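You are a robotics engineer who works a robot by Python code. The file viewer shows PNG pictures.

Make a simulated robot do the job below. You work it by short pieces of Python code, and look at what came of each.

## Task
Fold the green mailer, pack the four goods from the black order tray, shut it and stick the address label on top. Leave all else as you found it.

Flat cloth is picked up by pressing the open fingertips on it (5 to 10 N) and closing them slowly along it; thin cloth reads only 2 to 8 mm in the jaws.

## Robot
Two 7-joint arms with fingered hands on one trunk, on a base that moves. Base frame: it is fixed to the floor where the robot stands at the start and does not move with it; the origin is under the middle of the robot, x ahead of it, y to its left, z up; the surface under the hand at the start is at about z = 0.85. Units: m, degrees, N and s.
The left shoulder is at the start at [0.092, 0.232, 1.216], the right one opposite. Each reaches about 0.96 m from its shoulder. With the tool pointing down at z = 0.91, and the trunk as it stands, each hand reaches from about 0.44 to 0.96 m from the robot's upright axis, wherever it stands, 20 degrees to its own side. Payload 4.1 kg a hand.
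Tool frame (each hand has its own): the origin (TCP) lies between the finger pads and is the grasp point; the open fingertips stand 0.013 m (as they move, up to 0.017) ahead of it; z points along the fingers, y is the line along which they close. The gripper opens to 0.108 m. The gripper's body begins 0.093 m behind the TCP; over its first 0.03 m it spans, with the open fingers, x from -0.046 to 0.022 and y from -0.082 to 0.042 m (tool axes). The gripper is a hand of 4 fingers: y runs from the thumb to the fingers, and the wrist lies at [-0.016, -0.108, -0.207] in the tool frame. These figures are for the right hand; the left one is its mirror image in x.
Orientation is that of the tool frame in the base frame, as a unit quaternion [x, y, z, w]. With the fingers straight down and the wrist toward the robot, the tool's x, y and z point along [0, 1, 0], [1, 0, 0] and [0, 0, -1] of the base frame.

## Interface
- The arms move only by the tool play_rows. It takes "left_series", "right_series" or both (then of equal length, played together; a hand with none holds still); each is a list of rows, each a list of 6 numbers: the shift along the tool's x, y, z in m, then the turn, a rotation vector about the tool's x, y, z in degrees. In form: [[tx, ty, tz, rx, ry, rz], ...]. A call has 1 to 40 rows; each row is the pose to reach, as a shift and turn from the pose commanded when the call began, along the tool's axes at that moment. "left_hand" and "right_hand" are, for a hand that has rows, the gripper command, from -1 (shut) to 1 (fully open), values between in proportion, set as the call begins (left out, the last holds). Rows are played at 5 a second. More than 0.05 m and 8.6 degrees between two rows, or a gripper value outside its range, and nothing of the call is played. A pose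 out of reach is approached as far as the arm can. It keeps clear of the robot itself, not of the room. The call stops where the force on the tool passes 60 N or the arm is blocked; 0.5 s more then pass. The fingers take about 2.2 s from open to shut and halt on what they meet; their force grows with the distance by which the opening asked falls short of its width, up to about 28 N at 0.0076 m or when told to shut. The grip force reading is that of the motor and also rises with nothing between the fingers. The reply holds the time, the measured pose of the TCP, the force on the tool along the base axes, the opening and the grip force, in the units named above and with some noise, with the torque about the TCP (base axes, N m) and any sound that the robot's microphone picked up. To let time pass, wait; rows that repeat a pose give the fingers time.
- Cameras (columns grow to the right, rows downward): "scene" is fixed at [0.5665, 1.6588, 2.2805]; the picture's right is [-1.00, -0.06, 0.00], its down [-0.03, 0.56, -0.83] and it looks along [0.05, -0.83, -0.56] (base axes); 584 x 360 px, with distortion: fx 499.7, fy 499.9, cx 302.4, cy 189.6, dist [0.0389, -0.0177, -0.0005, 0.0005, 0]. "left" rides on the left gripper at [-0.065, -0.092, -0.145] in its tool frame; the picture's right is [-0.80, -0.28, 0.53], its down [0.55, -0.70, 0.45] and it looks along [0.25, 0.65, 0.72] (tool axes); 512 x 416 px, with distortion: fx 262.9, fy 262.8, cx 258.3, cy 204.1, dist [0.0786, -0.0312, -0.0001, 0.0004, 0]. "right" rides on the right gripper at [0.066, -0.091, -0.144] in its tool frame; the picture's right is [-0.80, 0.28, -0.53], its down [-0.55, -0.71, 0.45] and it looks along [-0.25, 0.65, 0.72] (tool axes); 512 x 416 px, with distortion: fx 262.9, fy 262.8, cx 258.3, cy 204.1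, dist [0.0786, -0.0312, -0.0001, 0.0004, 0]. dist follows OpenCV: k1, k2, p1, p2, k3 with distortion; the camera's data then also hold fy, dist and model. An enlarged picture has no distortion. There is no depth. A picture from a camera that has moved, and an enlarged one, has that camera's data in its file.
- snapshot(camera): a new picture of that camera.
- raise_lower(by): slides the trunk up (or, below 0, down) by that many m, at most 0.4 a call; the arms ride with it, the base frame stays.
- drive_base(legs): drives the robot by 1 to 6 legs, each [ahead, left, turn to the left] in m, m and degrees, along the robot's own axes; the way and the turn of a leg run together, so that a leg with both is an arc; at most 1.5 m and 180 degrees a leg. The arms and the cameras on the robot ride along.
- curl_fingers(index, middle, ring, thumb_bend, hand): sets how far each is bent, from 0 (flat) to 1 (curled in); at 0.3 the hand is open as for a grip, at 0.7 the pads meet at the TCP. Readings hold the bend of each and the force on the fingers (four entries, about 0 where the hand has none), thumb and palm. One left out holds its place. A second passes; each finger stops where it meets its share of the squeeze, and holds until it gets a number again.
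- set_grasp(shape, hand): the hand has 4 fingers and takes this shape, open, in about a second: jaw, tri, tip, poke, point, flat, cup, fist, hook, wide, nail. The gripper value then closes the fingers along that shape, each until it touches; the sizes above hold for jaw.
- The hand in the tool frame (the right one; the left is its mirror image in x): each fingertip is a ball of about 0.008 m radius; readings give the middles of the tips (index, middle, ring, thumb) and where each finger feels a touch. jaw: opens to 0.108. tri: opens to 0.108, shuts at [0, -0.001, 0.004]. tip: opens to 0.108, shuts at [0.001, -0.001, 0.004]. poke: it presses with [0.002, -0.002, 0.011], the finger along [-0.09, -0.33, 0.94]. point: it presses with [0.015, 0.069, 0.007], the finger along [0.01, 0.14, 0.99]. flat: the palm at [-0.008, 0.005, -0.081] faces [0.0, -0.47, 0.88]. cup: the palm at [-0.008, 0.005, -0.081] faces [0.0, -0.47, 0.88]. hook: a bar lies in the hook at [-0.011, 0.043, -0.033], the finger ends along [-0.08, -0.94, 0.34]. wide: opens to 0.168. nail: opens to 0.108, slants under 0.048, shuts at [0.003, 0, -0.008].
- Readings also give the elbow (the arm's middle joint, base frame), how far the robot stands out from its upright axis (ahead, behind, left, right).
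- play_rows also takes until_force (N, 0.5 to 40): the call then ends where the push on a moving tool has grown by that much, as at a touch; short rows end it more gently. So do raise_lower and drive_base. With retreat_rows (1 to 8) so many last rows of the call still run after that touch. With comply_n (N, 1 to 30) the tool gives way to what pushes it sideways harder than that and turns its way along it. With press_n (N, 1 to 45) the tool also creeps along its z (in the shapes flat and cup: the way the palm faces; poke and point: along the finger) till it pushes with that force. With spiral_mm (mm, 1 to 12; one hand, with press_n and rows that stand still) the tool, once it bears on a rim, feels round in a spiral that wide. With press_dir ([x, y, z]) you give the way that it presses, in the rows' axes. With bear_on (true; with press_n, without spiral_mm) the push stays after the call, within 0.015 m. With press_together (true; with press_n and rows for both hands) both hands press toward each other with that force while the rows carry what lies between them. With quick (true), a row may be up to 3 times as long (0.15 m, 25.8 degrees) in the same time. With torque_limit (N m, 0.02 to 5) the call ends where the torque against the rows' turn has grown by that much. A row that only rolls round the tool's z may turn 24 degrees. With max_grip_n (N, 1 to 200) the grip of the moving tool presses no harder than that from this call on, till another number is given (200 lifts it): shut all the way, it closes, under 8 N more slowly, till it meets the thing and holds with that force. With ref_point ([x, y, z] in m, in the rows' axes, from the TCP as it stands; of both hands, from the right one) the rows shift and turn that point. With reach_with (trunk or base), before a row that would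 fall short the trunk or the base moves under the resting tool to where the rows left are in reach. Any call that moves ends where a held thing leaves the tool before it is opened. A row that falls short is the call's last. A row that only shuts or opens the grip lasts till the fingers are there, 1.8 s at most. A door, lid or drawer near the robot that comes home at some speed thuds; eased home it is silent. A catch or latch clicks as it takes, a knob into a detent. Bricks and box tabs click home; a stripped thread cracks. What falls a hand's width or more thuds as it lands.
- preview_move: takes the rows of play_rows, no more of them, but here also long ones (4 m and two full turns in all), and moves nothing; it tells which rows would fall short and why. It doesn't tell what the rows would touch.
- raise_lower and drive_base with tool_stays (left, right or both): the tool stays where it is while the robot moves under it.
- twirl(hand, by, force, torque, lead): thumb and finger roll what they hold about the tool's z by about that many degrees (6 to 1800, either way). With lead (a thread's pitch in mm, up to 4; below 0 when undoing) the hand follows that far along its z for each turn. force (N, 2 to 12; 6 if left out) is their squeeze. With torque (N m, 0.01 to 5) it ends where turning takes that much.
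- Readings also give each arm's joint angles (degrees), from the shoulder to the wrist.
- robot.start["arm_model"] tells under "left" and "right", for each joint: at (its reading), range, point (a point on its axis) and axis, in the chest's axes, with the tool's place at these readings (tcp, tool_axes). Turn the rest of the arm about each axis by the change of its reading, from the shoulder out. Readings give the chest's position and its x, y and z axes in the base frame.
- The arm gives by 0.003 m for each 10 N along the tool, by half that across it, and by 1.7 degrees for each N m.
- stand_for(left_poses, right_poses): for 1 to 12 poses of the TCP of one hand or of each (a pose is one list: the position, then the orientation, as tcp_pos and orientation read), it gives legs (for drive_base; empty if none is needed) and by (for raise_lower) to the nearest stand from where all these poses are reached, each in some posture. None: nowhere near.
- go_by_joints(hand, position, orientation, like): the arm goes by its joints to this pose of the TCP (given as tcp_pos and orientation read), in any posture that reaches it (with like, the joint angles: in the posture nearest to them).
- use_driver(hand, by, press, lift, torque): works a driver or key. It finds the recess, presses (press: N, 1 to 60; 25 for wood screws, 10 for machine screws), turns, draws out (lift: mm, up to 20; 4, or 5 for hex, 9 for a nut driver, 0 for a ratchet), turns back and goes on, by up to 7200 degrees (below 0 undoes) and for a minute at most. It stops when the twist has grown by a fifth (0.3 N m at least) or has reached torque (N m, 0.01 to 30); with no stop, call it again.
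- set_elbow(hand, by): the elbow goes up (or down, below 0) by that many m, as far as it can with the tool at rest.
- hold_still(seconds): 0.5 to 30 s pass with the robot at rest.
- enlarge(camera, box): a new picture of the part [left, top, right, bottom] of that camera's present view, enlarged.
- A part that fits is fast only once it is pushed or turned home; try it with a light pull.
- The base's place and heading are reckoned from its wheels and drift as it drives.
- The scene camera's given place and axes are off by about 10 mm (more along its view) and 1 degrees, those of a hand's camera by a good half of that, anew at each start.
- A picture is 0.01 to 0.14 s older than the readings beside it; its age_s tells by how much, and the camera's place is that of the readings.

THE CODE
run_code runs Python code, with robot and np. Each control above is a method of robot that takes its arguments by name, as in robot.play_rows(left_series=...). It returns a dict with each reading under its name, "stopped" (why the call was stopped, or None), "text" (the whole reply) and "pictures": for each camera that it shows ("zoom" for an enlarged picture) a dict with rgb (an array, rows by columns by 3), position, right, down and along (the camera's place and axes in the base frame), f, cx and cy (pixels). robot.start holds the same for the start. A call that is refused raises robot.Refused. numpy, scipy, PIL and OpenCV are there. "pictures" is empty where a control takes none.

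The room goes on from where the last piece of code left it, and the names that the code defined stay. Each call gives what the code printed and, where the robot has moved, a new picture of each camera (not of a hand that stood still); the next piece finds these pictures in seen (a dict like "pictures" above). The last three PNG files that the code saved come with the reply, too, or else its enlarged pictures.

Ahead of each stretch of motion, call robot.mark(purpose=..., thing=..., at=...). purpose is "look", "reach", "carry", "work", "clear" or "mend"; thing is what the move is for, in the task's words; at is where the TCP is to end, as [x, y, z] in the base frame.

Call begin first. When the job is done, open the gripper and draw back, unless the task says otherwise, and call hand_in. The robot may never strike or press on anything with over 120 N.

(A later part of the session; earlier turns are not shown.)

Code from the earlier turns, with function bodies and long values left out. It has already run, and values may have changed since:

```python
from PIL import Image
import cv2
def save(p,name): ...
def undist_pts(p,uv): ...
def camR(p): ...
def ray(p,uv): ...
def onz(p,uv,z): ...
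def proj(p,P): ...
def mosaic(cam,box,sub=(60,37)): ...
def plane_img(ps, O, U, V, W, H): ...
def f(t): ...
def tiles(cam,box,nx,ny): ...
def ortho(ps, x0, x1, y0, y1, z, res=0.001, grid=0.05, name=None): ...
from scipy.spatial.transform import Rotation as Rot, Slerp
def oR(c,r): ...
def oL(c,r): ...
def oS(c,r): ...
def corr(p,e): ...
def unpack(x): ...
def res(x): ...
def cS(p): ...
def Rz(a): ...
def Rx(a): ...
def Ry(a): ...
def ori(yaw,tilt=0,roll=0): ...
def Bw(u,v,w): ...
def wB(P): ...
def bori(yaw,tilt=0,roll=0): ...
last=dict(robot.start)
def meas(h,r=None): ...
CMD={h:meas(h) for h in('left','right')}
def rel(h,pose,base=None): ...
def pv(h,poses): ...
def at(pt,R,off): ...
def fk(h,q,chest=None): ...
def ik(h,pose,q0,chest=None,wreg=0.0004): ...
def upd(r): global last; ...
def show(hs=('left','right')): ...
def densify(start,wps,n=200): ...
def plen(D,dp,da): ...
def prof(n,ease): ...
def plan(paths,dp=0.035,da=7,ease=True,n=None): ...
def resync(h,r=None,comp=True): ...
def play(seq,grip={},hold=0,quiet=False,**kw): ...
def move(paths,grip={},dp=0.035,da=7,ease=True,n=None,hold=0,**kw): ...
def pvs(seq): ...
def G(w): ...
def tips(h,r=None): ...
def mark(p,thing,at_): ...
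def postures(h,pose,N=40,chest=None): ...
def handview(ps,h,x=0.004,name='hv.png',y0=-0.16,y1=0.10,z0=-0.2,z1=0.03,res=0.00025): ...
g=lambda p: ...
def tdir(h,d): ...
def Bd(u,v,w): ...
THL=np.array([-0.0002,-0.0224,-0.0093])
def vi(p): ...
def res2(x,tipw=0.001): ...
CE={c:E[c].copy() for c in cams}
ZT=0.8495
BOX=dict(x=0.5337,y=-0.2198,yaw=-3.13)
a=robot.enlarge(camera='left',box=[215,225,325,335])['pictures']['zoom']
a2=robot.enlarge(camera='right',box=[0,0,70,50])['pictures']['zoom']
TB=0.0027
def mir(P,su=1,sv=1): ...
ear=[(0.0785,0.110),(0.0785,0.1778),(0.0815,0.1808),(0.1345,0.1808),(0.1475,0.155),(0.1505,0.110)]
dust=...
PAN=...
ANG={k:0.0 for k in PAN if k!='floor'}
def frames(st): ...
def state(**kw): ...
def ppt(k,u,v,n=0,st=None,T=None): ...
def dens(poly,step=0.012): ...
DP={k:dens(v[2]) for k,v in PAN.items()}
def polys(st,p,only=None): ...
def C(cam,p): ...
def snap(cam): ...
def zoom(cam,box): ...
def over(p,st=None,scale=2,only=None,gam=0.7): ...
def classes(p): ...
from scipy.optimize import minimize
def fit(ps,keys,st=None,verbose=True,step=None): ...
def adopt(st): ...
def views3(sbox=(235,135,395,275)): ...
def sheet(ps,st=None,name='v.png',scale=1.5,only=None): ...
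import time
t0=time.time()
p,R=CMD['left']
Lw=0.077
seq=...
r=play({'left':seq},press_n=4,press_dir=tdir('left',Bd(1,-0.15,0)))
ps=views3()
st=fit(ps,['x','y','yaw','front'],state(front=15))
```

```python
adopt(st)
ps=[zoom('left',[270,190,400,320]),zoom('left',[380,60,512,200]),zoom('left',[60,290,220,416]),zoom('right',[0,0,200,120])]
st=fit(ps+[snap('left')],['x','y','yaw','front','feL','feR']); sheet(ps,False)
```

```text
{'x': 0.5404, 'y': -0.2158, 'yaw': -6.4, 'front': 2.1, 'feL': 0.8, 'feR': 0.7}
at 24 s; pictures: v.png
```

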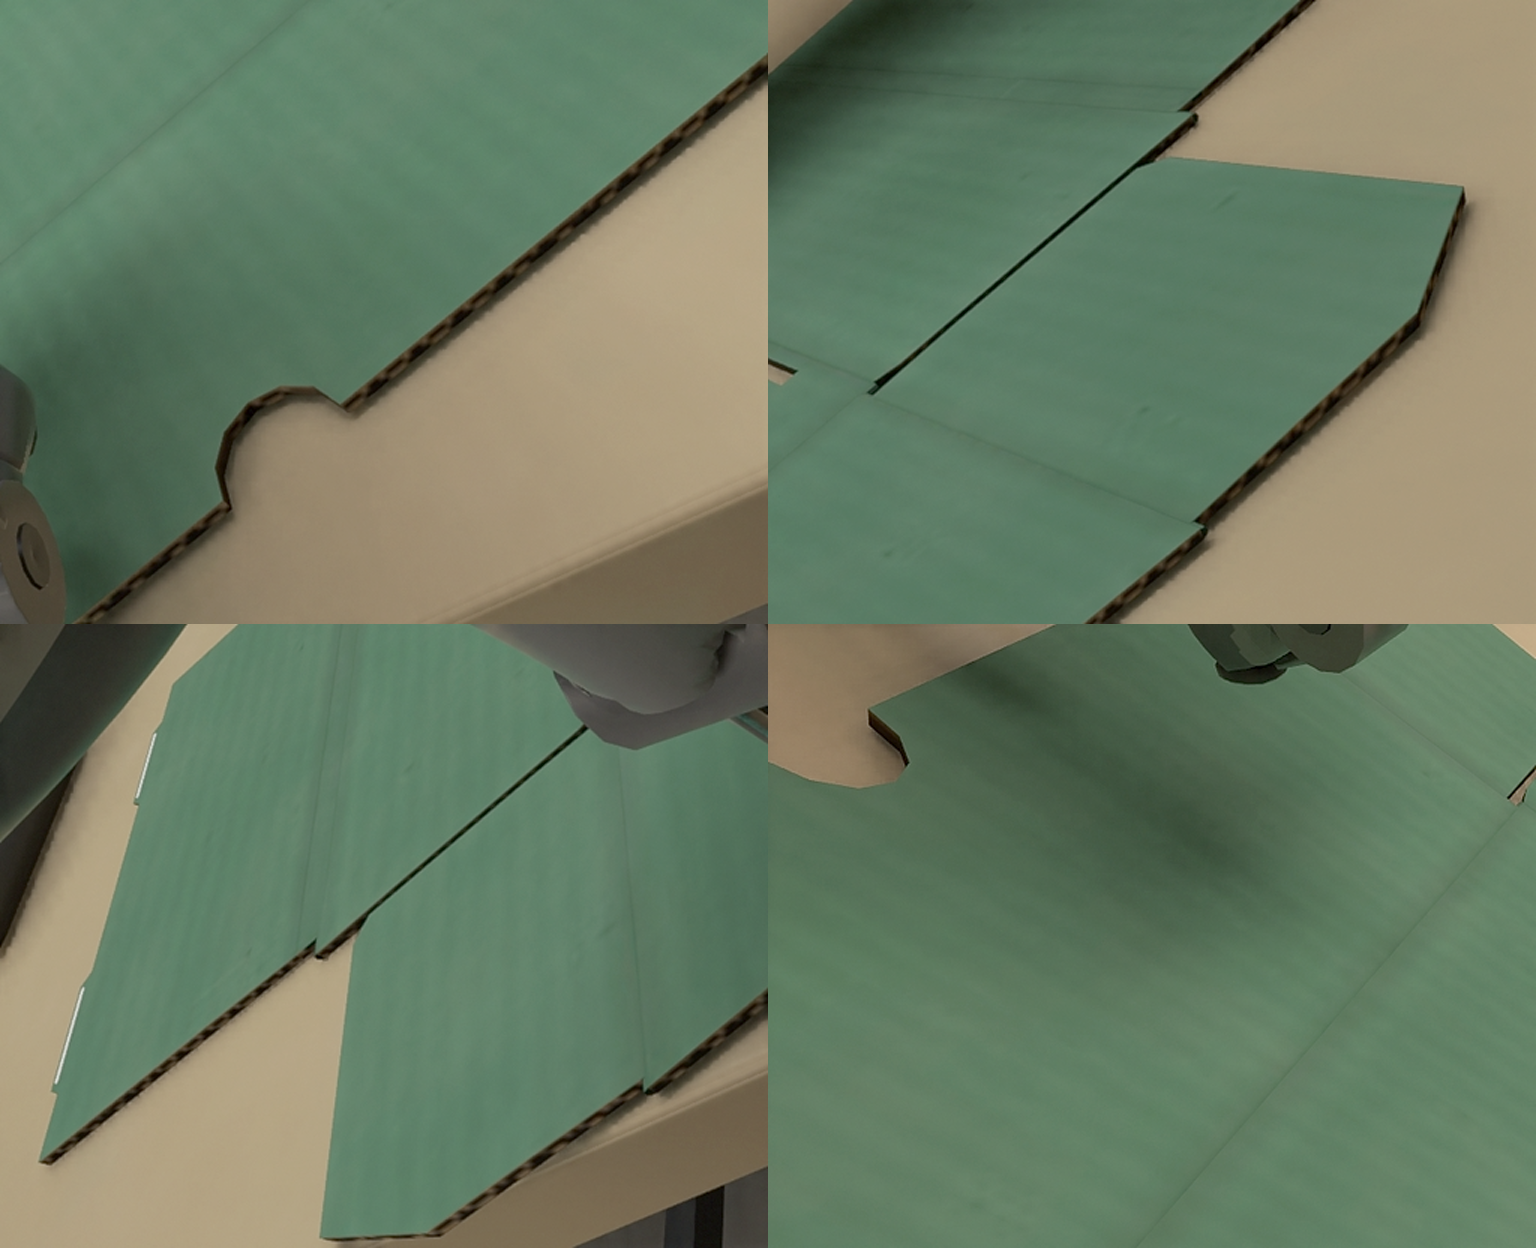

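```python
st['feL']=st['feR']=0; adopt(st)
RL=bori(-8,22)
mark('mend','green mailer front wall',at(Bw(-0.155,0.028,0.01),RL,THL)[0])
paths={'left':[at(Bw(-0.167,0.028,0.028),RL,THL),at(Bw(-0.167,0.028,0.0125),RL,THL)]}
print(pvs(plan(paths)))
move(paths,dp=0.012,da=4)
r=play({'left':[CMD['left']]*3},press_n=1.5,press_dir=tdir('left',[0,0,-1]))
print(wB(tips('left'))[3], r.get('left_touch'))
p,R=CMD['left']
r=play({'left':[(p+Bd(d,0,0),R) for d in (0.002,0.004,0.006,0.008,0.010,0.010,0.010)]},press_n=1.0,press_dir=tdir('left',[0,0,-1]))
print(wB(tips('left'))[3], r.get('left_touch'),last['left_fingertips'],r.get('left_mean force')); show()
ps=[zoom('left',[215,215,345,335]),zoom('right',[0,0,90,60]),snap('left')]
st=fit(ps+[snap('right')],['x','y','yaw','front']); sheet(ps,False)
```

```text
['every row is in reach']
t 24.8 stopped: None
left B [-0.1445  0.0259  0.0138] err [-1.3951  1.2027  1.5316] F [-0.4, 0.0, 0.4] M [0.02, -0.05, -0.01] w 0.0286 ff [0.0, 0.0, 0.1, 0.1, 0.0, 0.1]
["left joints allow a turn about the tool's z of: [170.0, -30.0]"]
t 25.9 stopped: None
left B [-0.146   0.0267  0.0124] err [0. 0. 0.] F [0.0, -0.1, -0.1] M [0.0, 0.03, -0.01] w 0.0286 ff [0.1, 0.0, 0.0, 0.1, 0.0, 0.1]
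["left joints allow a turn about the tool's z of: [170.0, -30.0]"]
[-0.1689  0.0305  0.0121] None
t 27.4 stopped: None
left B [-0.1352  0.0259  0.0101] err [0. 0. 0.] F [-0.8, -1.0, 1.7] M [0.05, 0.02, 0.01] w 0.0288 ff [0.1, 0.1, 0.1, 0.0, 1.9, 0.0]
["left joints allow a turn about the tool's z of: [170.0, -10.0]"]
[-0.1596  0.0292  0.01  ] [None, None, None, [-0.0022, -0.018, 0.0004]] [[-0.0018, 0.0221, -0.008], [0.01, -0.0039, -0.0509], [0.0264, -0.0083, -0.0589], [-0.0001, -0.0229, -0.009]] [-1.78, -0.47, 1.51]
left B [-0.1352  0.0259  0.0101] err [0. 0. 0.] F [-0.8, -1.0, 1.7] M [0.05, 0.02, 0.01] w 0.0288 ff [0.1, 0.1, 0.1, 0.0, 1.9, 0.0]
right B [ 0.0414 -0.0659  0.0059] err [0.8 0.1 0.7] F [2.9, 0.5, 12.7] M [-0.29, 0.11, 0.05] w 0.0503 ff [0.9, 0.1, 0.0, 0.0, 11.6, 0.0]
{'x': 0.5403, 'y': -0.2156, 'yaw': -6.1, 'front': 1.2}
at 27 s; pictures: scene, left, v.png
```

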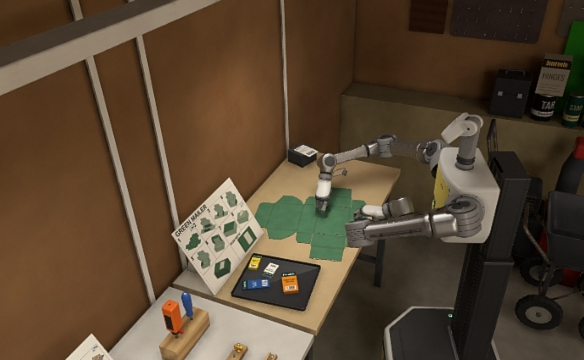

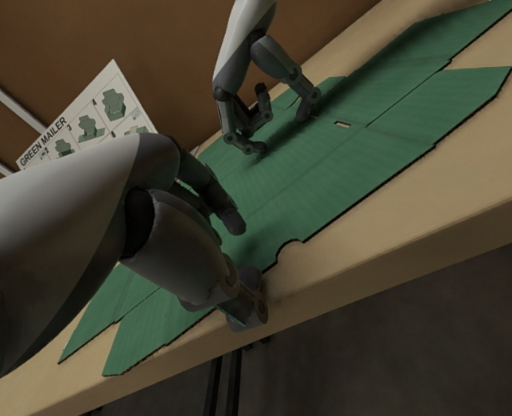

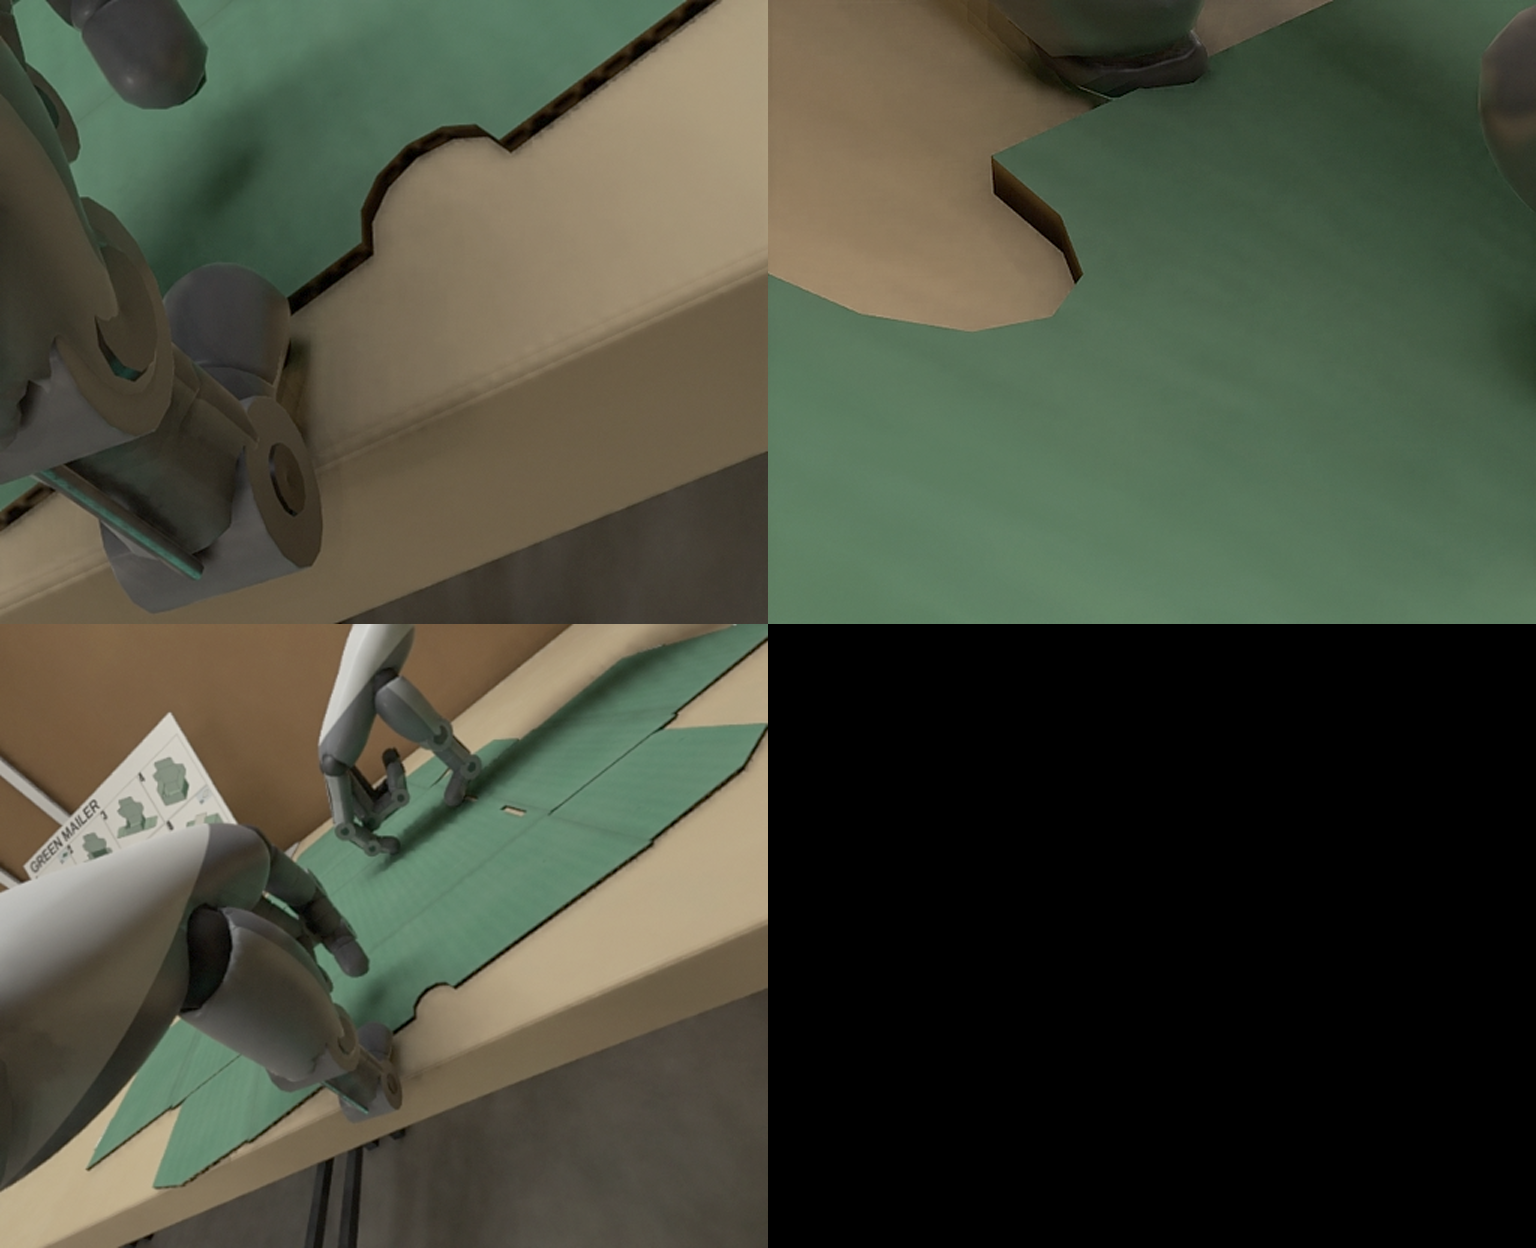

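```python
z0=zoom('right',[15,0,65,25])
p,R=CMD['left']
mark('work','green mailer front wall',p+Bd(0.003,0,0))
r=play({'left':[(p+Bd(d,0,0),R) for d in (0.0015,0.003,0.003,0.003,0.003)]},press_n=1.5,press_dir=tdir('left',[0,0,-1]))
print(wB(tips('left'))[3], r.get('left_touch'),last['left_fingertips'],r.get('left_mean force')); show()
ps=[zoom('left',[215,215,345,335]),z0,snap('left'),zoom('right',[15,0,65,25])]
st=fit([ps[0],ps[2],snap('right')],['x','y','yaw','front']); sheet(ps,False)
```

```text
t 28.6 stopped: None
left B [-0.132   0.0262  0.0111] err [0. 0. 0.] F [-2.4, 1.3, 3.4] M [0.0, 0.1, -0.01] w 0.0278 ff [0.0, 0.1, 0.0, 0.0, 3.8, 0.0]
["left joints allow a turn about the tool's z of: [170.0, -10.0]"]
[-0.1558  0.0299  0.0117] [None, None, None, [-0.0042, -0.0205, 0.0003]] [[-0.0018, 0.0221, -0.008], [0.01, -0.0039, -0.0509], [0.0264, -0.0083, -0.0589], [0.0002, -0.0221, -0.0094]] [-2.6, 0.34, 3.1]
left B [-0.132   0.0262  0.0111] err [0. 0. 0.] F [-2.4, 1.3, 3.4] M [0.0, 0.1, -0.01] w 0.0278 ff [0.0, 0.1, 0.0, 0.0, 3.8, 0.0]
right B [ 0.0414 -0.0655  0.0057] err [0.8 0.5 0.5] F [2.2, 0.0, 11.4] M [-0.25, 0.1, 0.05] w 0.0496 ff [1.1, 0.0, 0.0, 0.0, 10.3, 0.0]
{'x': 0.5407, 'y': -0.2162, 'yaw': -6.3, 'front': 1.4}
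at 29 s; pictures: scene, v.png
```

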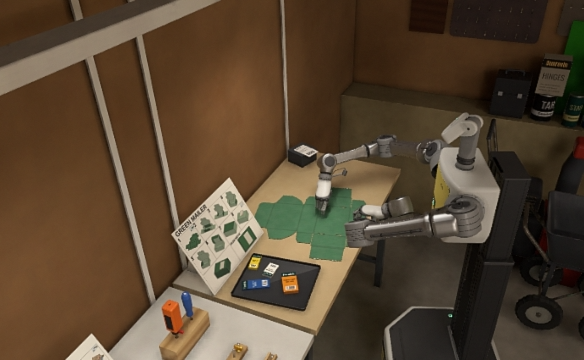

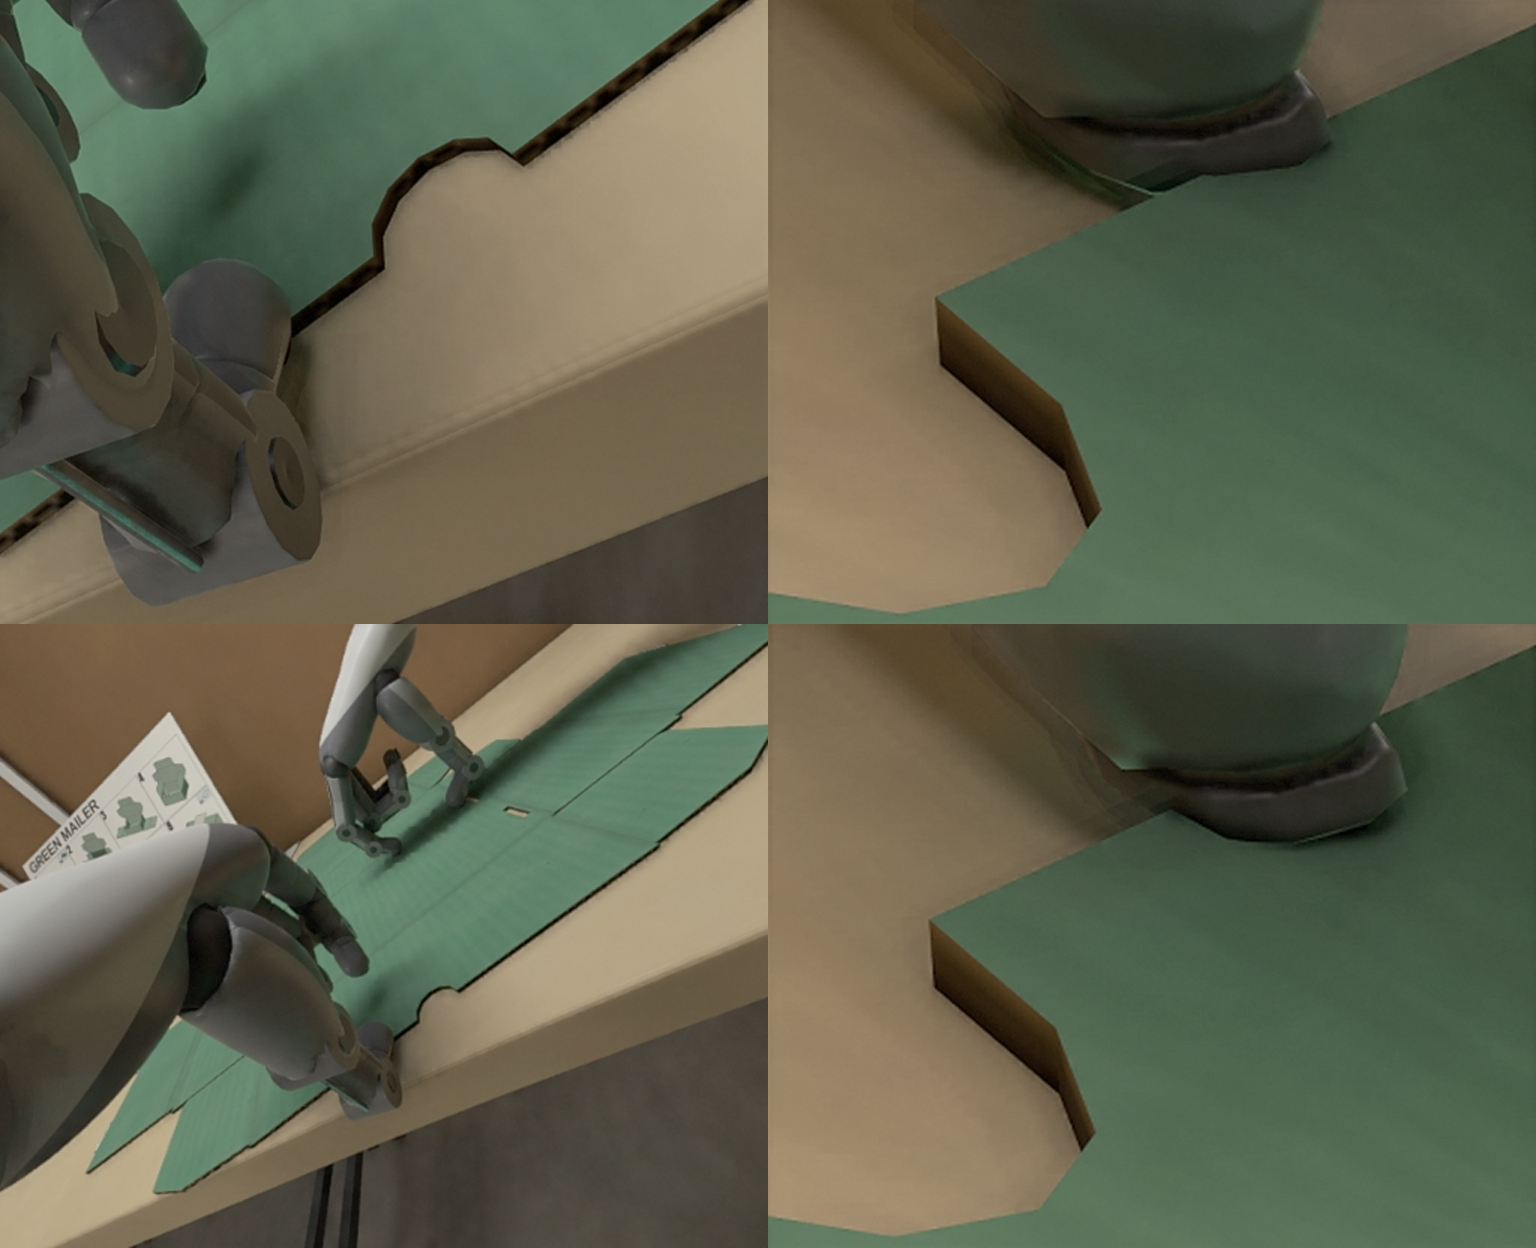

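```python
RL=bori(-10,12)
mark('mend','green mailer front wall',at(Bw(-0.158,0.028,0.01),RL,THL)[0])
move({'left':[at(Bw(-0.160,0.028,0.0135),bori(-8,19),THL),at(Bw(-0.166,0.028,0.0105),RL,THL)]},dp=0.006,da=4)
p,R=CMD['left']
r=play({'left':[(p+Bd(d,0,0),R) for d in (0,0,0.002,0.004,0.006,0.008,0.010,0.012,0.012,0.012)]},press_n=3,press_dir=tdir('left',[0,0,-1]))
print(wB(tips('left'))[3], r.get('left_touch'),last['left_fingertips'],r.get('left_mean force')); show()
ps=[zoom('left',[215,215,345,335]),zoom('right',[15,0,65,25]),snap('left')]
st=fit([ps[0],ps[2],snap('right')],['x','y','yaw','front']); sheet(ps[:2],False)
```

```text
t 29.9 stopped: None
left B [-0.1418  0.0245  0.0055] err [ 0.7206  0.3165 -0.5604] F [0.5, -0.3, 0.0] M [-0.02, 0.02, 0.01] w 0.0294 ff [0.1, 0.0, 0.0, 0.0, 0.0, 0.0]
["left joints allow a turn about the tool's z of: [160.0, -40.0]"]
t 32.4 stopped: None
left B [-0.1308  0.0238  0.0065] err [0. 0. 0.] F [-6.3, 2.1, 3.5] M [0.0, 0.11, 0.03] w 0.0303 ff [0.0, 0.0, 0.0, 0.0, 8.2, 0.0]
["left joints allow a turn about the tool's z of: [160.0, -50.0]"]
[-0.1572  0.0295  0.0089] [None, None, None, [0.0036, -0.0208, 0.0011]] [[-0.0018, 0.0221, -0.008], [0.01, -0.0039, -0.0509], [0.0264, -0.0083, -0.0589], [0.0012, -0.0259, -0.0081]] [-5.52, 0.86, 3.18]
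left B [-0.1308  0.0238  0.0065] err [0. 0. 0.] F [-6.3, 2.1, 3.5] M [0.0, 0.11, 0.03] w 0.0303 ff [0.0, 0.0, 0.0, 0.0, 8.2, 0.0]
right B [ 0.0414 -0.0655  0.0059] err [0.8 0.5 0.7] F [3.3, 0.3, 12.3] M [-0.1, 0.05, 0.06] w 0.0503 ff [3.8, 0.0, 0.1, 0.0, 7.8, 0.1]
{'x': 0.5415, 'y': -0.2159, 'yaw': -6.9, 'front': 0.8}
at 32 s; pictures: scene, left, v.png
```

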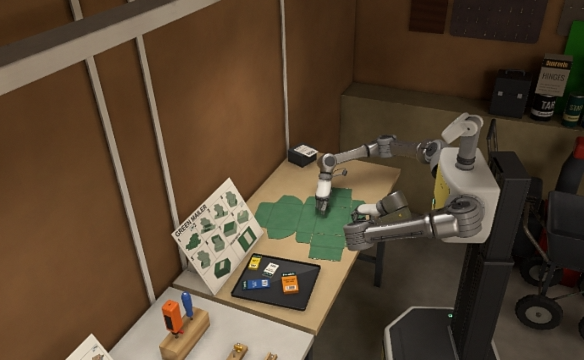

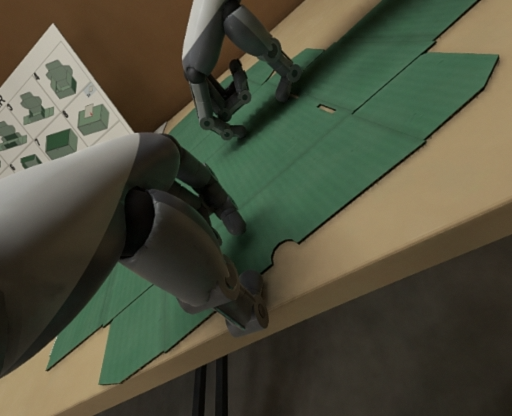

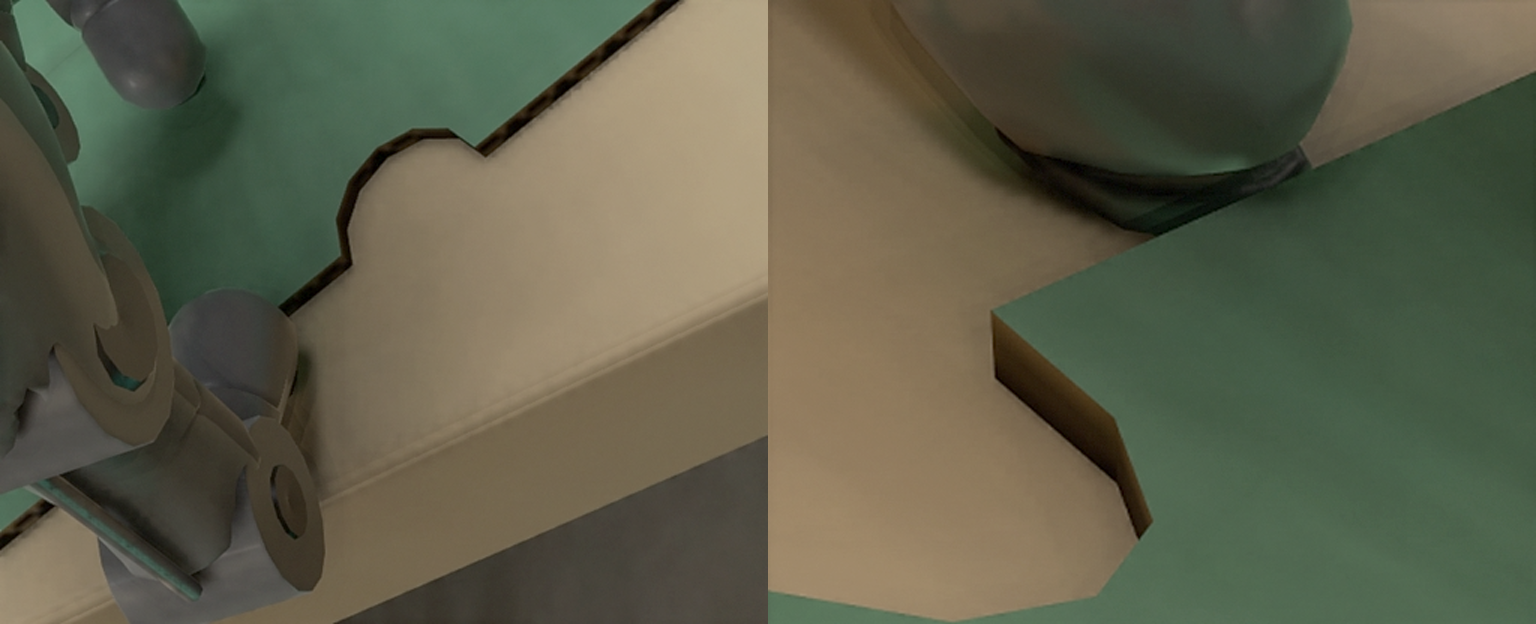

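```python
st['front']=0; adopt(st)
p,R=CMD['left']
mark('work','green mailer front wall',p+Bd(0.002,0,0.008))
r=play({'left':[(p+Bd(du,0,dw),R) for du,dw in ((0.0007,0.002),(0.0014,0.005),(0.002,0.008),(0.002,0.008),(0.002,0.008))]})
print(wB(tips('left'))[3], r.get('left_touch'),last['left_fingertips'],r.get('left_mean force')); show()
ps=[zoom('left',[215,215,345,335]),zoom('right',[5,0,85,45]),snap('left')]
st=fit([ps[0],ps[2],snap('right')],['x','y','yaw','front'],state(front=4)); sheet(ps[:2],False)
```

```text
t 33.7 stopped: None
left B [-0.1281  0.023   0.0128] err [ 1.9144  0.2396 -1.7   ] F [-0.2, -0.3, 0.9] M [0.0, 0.01, -0.02] w 0.0291 ff [0.0, 0.0, 0.0, 0.0, 0.1, 0.1]
["left joints allow a turn about the tool's z of: [160.0, -50.0]"]
[-0.1516  0.0273  0.0167] None [[-0.0018, 0.0221, -0.008], [0.01, -0.0039, -0.0509], [0.0264, -0.0083, -0.0589], [0.0004, -0.0224, -0.009]] [-0.38, -0.05, -0.15]
left B [-0.1281  0.023   0.0128] err [ 1.9144  0.2396 -1.7   ] F [-0.2, -0.3, 0.9] M [0.0, 0.01, -0.02] w 0.0291 ff [0.0, 0.0, 0.0, 0.0, 0.1, 0.1]
right B [ 0.0414 -0.0658  0.0057] err [ 1.2 -0.2  0.5] F [3.5, 0.0, 12.4] M [-0.27, 0.07, 0.12] w 0.0495 ff [1.5, 0.0, 0.0, 0.1, 10.5, 0.0]
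{'x': 0.5465, 'y': -0.2165, 'yaw': -8.7, 'front': 1.7}
at 34 s; pictures: scene, left, v.png
```

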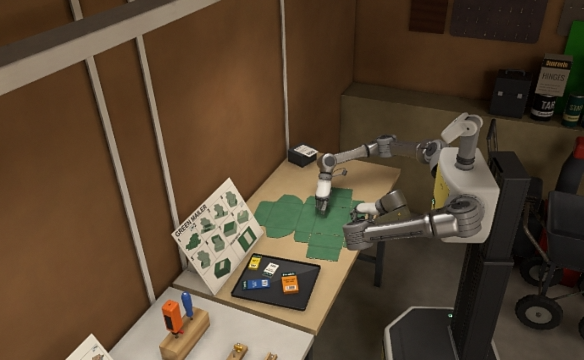

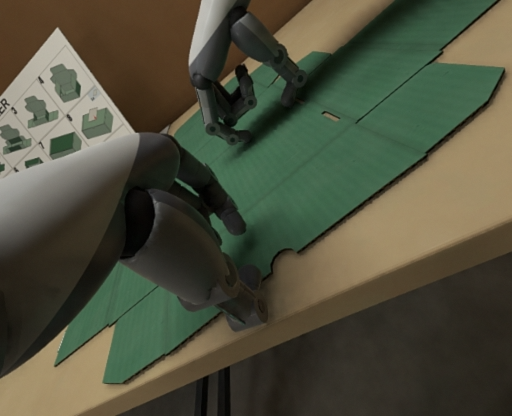

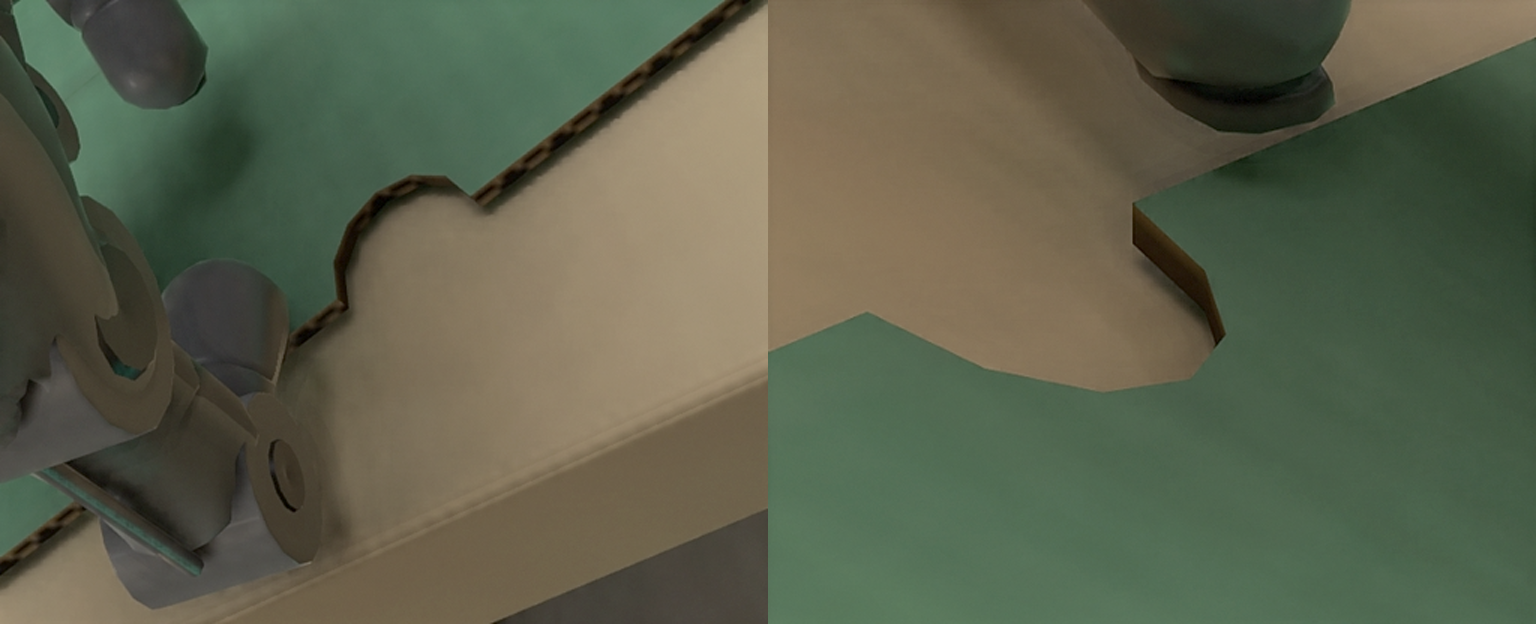

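```python
st['front']=1.5; adopt(st)
resync('right'); p,R=CMD['right']
mark('mend','green mailer floor',p)
r=play({'right':[(p,R@Rx(a)) for a in (1,2,2,2,2,2)]},press_n=18,bear_on=True,press_dir=tdir('right',[0,0,-1]))
print(r.get('right_touch'))
```

```text
t 35.3 stopped: None
right B [ 0.0383 -0.064   0.0058] err [0. 0. 0.] F [2.4, -0.5, 17.9] M [0.09, 0.02, 0.02] w 0.05 ff [10.7, 0.0, 0.0, 0.0, 7.5, 0.0]
["right joints allow a turn about the tool's z of: [40.0, -310.0]"]
[[0.0026, 0.0307, 0.0024], None, None, [0.0031, -0.0307, 0.0019]]
at 35 s; pictures: scene
```

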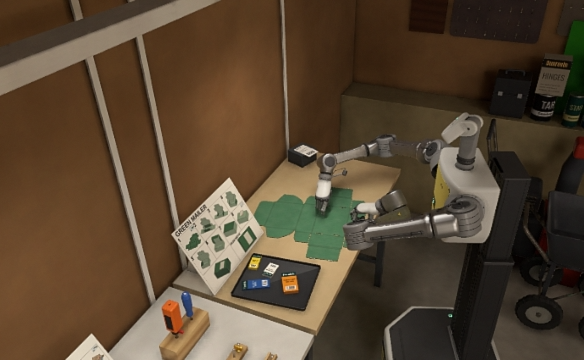

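```python
st=fit([snap('left'),snap('right')],['x','y','yaw','front']); adopt(st)
RL=bori(-6,12); V0=-0.024
mark('mend','green mailer front wall',at(Bw(-0.158,V0,0.01),RL,THL)[0])
paths={'left':[at(Bw(-0.165,0.0,0.018),RL,THL),at(Bw(-0.165,V0,0.015),RL,THL),at(Bw(-0.165,V0,0.0095),RL,THL)]}
print(pvs(plan(paths)))
move(paths,dp=0.012,da=4)
p,R=CMD['left']
r=play({'left':[(p+Bd(d,0,0),R) for d in (0,0,0.002,0.004,0.006,0.008,0.010,0.011,0.011)]},press_n=2.5,press_dir=tdir('left',[0,0,-1]))
print(wB(tips('left'))[3], r.get('left_touch'),last['left_fingertips'],r.get('left_mean force')); show()
p,R=CMD['left']
mark('work','green mailer front wall',p+Bd(0.004,0,0.016))
seq=[(p+Bd(0.001+Lw*(1-np.cos(np.radians(a))),0,Lw*np.sin(np.radians(a))),R) for a in (0.7,1.5,2.5,4,6,8,10,12,12,12)]
r=play({'left':seq},press_n=5,press_dir=tdir('left',Bd(1,0,0)))
print(wB(tips('left'))[3], r.get('left_touch'),last['left_fingertips'],r.get('left_mean force')); show()
ps=[zoom('left',[165,195,345,345]),zoom('right',[0,0,140,160]),snap('left')]
st=fit([ps[0],ps[2],snap('right')],['x','y','yaw','front'],state(front=8)); sheet(ps[:2],False)
```

```text
{'x': 0.5463, 'y': -0.2165, 'yaw': -8.7, 'front': 1.5}
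['every row is in reach']
t 37.0 stopped: None
left B [-0.1412 -0.025   0.0047] err [ 0.248   1.2204 -0.3604] F [-0.1, 1.4, 4.0] M [0.01, 0.11, 0.01] w 0.0292 ff [0.0, 0.0, 0.0, 0.1, 3.8, 0.1]
["left joints allow a turn about the tool's z of: [140.0, -50.0]"]
t 39.3 stopped: None
left B [-0.1315 -0.0277  0.0074] err [0. 0. 0.] F [-8.5, 1.7, 2.3] M [-0.01, 0.06, 0.07] w 0.0312 ff [0.1, 0.1, 0.0, 0.0, 9.6, 0.0]
["left joints allow a turn about the tool's z of: [140.0, -50.0]"]
[-0.1591 -0.0228  0.0095] [None, None, None, [0.0037, -0.0223, 0.0003]] [[-0.0018, 0.0221, -0.008], [0.01, -0.0039, -0.0509], [0.0264, -0.0083, -0.0589], [0.0019, -0.0269, -0.0078]] None
left B [-0.1315 -0.0277  0.0074] err [0. 0. 0.] F [-8.5, 1.7, 2.3] M [-0.01, 0.06, 0.07] w 0.0312 ff [0.1, 0.1, 0.0, 0.0, 9.6, 0.0]
right B [ 0.038  -0.0653  0.0063] err [-0.6 -1.1  0.5] F [1.3, -4.4, 16.3] M [0.41, -0.02, -0.01] w 0.0502 ff [15.0, 0.0, 0.1, 0.0, 1.6, 0.1]
t 41.8 stopped: None
left B [-0.1306 -0.0261  0.0228] err [0. 0. 0.] F [0.1, -1.2, 0.7] M [0.01, 0.0, -0.01] w 0.0278 ff [0.0, 0.2, 0.1, 0.0, 0.0, 0.1]
["left joints allow a turn about the tool's z of: [130.0, -50.0]"]
[-0.1537 -0.0234  0.0266] None [[-0.0018, 0.0221, -0.008], [0.01, -0.0039, -0.0509], [0.0264, -0.0083, -0.0589], [0.0002, -0.0219, -0.0086]] [0.26, -0.27, -0.26]
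left B [-0.1306 -0.0261  0.0228] err [0. 0. 0.] F [0.1, -1.2, 0.7] M [0.01, 0.0, -0.01] w 0.0278 ff [0.0, 0.2, 0.1, 0.0, 0.0, 0.1]
right B [ 0.0395 -0.0639  0.0052] err [ 1.1  0.  -0.6] F [3.3, 0.5, 17.8] M [0.47, -0.07, -0.13] w 0.0505 ff [16.6, 0.1, 0.0, 0.0, 2.0, 0.1]
{'x': 0.5477, 'y': -0.2149, 'yaw': -8.3, 'front': 1.1}
at 42 s; pictures: scene, left, v.png
```

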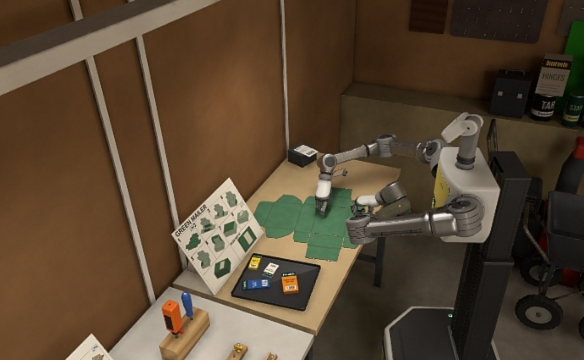

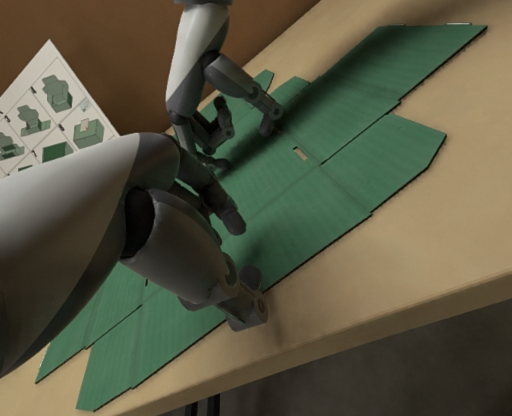

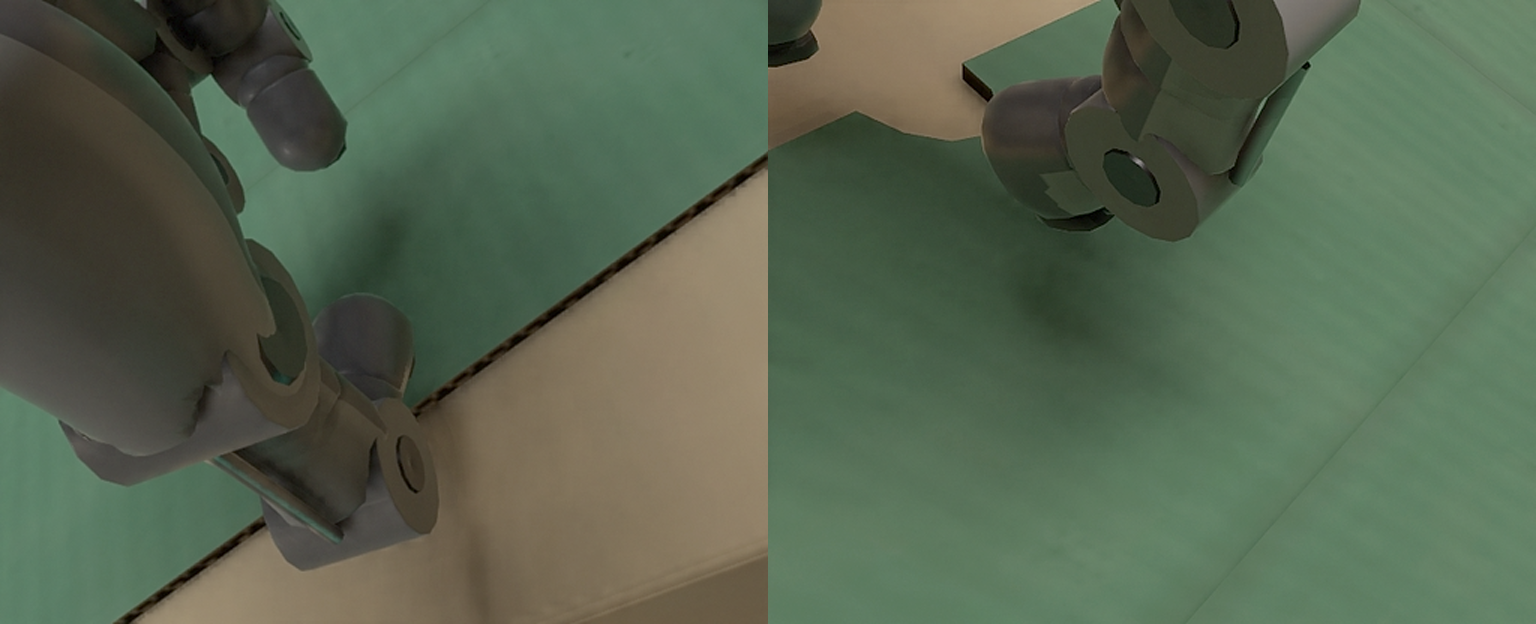

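```python
st['front']=1.0; adopt(st)
def xedge(y): return 0.385+0.367*(y+0.122)
resync('right'); resync('left')
old=dict(BOX); new=dict(x=0.497,y=-0.215,yaw=-4.0)
def carry(pose,old,new,f=1.0):
    dR=Rz((new['yaw']-old['yaw'])*f); c0=np.array([old['x'],old['y'],0]); c1=c0+f*(np.array([new['x'],new['y'],0])-c0)
    return (c1+dR@(pose[0]-c0),dR@pose[1])
p,R=CMD['right']; pr=(p+[0,0,0.0012],R@Rx(-1.0))
BOX.update(new)
print('overhang',[(v,round(xedge(Bw(-0.1526,v,0)[1])-Bw(-0.1526,v,0)[0],3)) for v in (0.02,0.05,0.08,0.11)])
RL=bori(-25,26)
Lt=at(Bw(-0.175,0.075,0.022),RL,THL)
paths={'right':[carry(pr,old,new,0.1),carry(pr,old,new)],'left':[Lt]}
print(pvs(plan(paths,dp=0.012)))
print(pv('left',[Lt,at(Bw(-0.17,0.075,-0.009),RL,THL),at(Bw(-0.147,0.075,-0.009),RL,THL)]))
BOX.update(old)
```

```text
overhang [(0.02, np.float64(0.016)), (0.05, np.float64(0.025)), (0.08, np.float64(0.034)), (0.11, np.float64(0.043))]
['every row is in reach']
every row is in reach
left fingertips at the last pose, as now bent (base frame): [[0.39, -0.152, 0.858], [0.359, -0.121, 0.885], [0.361, -0.102, 0.891], [0.356, -0.13, 0.839]]
at 42 s; pictures: scene
```

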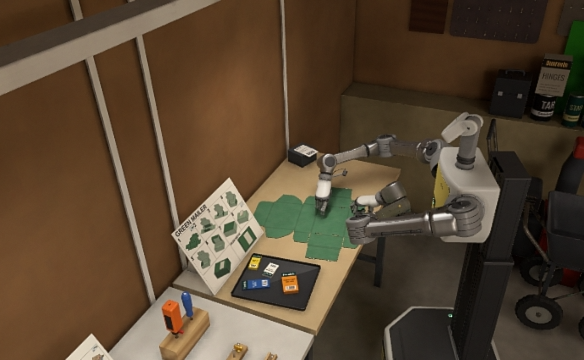

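```python
BOX.update(new); RL=bori(-25,31); Lt=at(Bw(-0.178,0.075,0.022),RL,THL); paths['left']=[Lt]
print(pvs(plan(paths,dp=0.012)))
mark('carry','green mailer',paths['right'][-1][0])
move(paths,dp=0.012,da=4)
ps=views3(); st=fit(ps,['x','y','yaw']); sheet(ps,st)
```

```text
['every row is in reach']
t 44.5 stopped: None
right B [ 0.0371 -0.0665  0.0062] err [-0.7603 -0.4792 -0.2   ] F [4.3, 0.4, 16.5] M [0.28, 0.03, -0.01] w 0.0502 ff [11.7, 0.1, 0.0, 0.1, 5.1, 0.1]
left B [-0.1552  0.0657  0.0258] err [1.0552 0.6219 0.2348] F [0.5, -0.9, -0.8] M [0.03, 0.0, 0.05] w 0.0278 ff [0.1, 0.0, 0.1, 0.0, 0.0, 0.1]
["left joints allow a turn about the tool's z of: [180.0, 0.0]", "right joints allow a turn about the tool's z of: [40.0, -310.0]"]
{'x': 0.5346, 'y': -0.2152, 'yaw': -8.0}
at 44 s; pictures: scene, right, left, v.png
```

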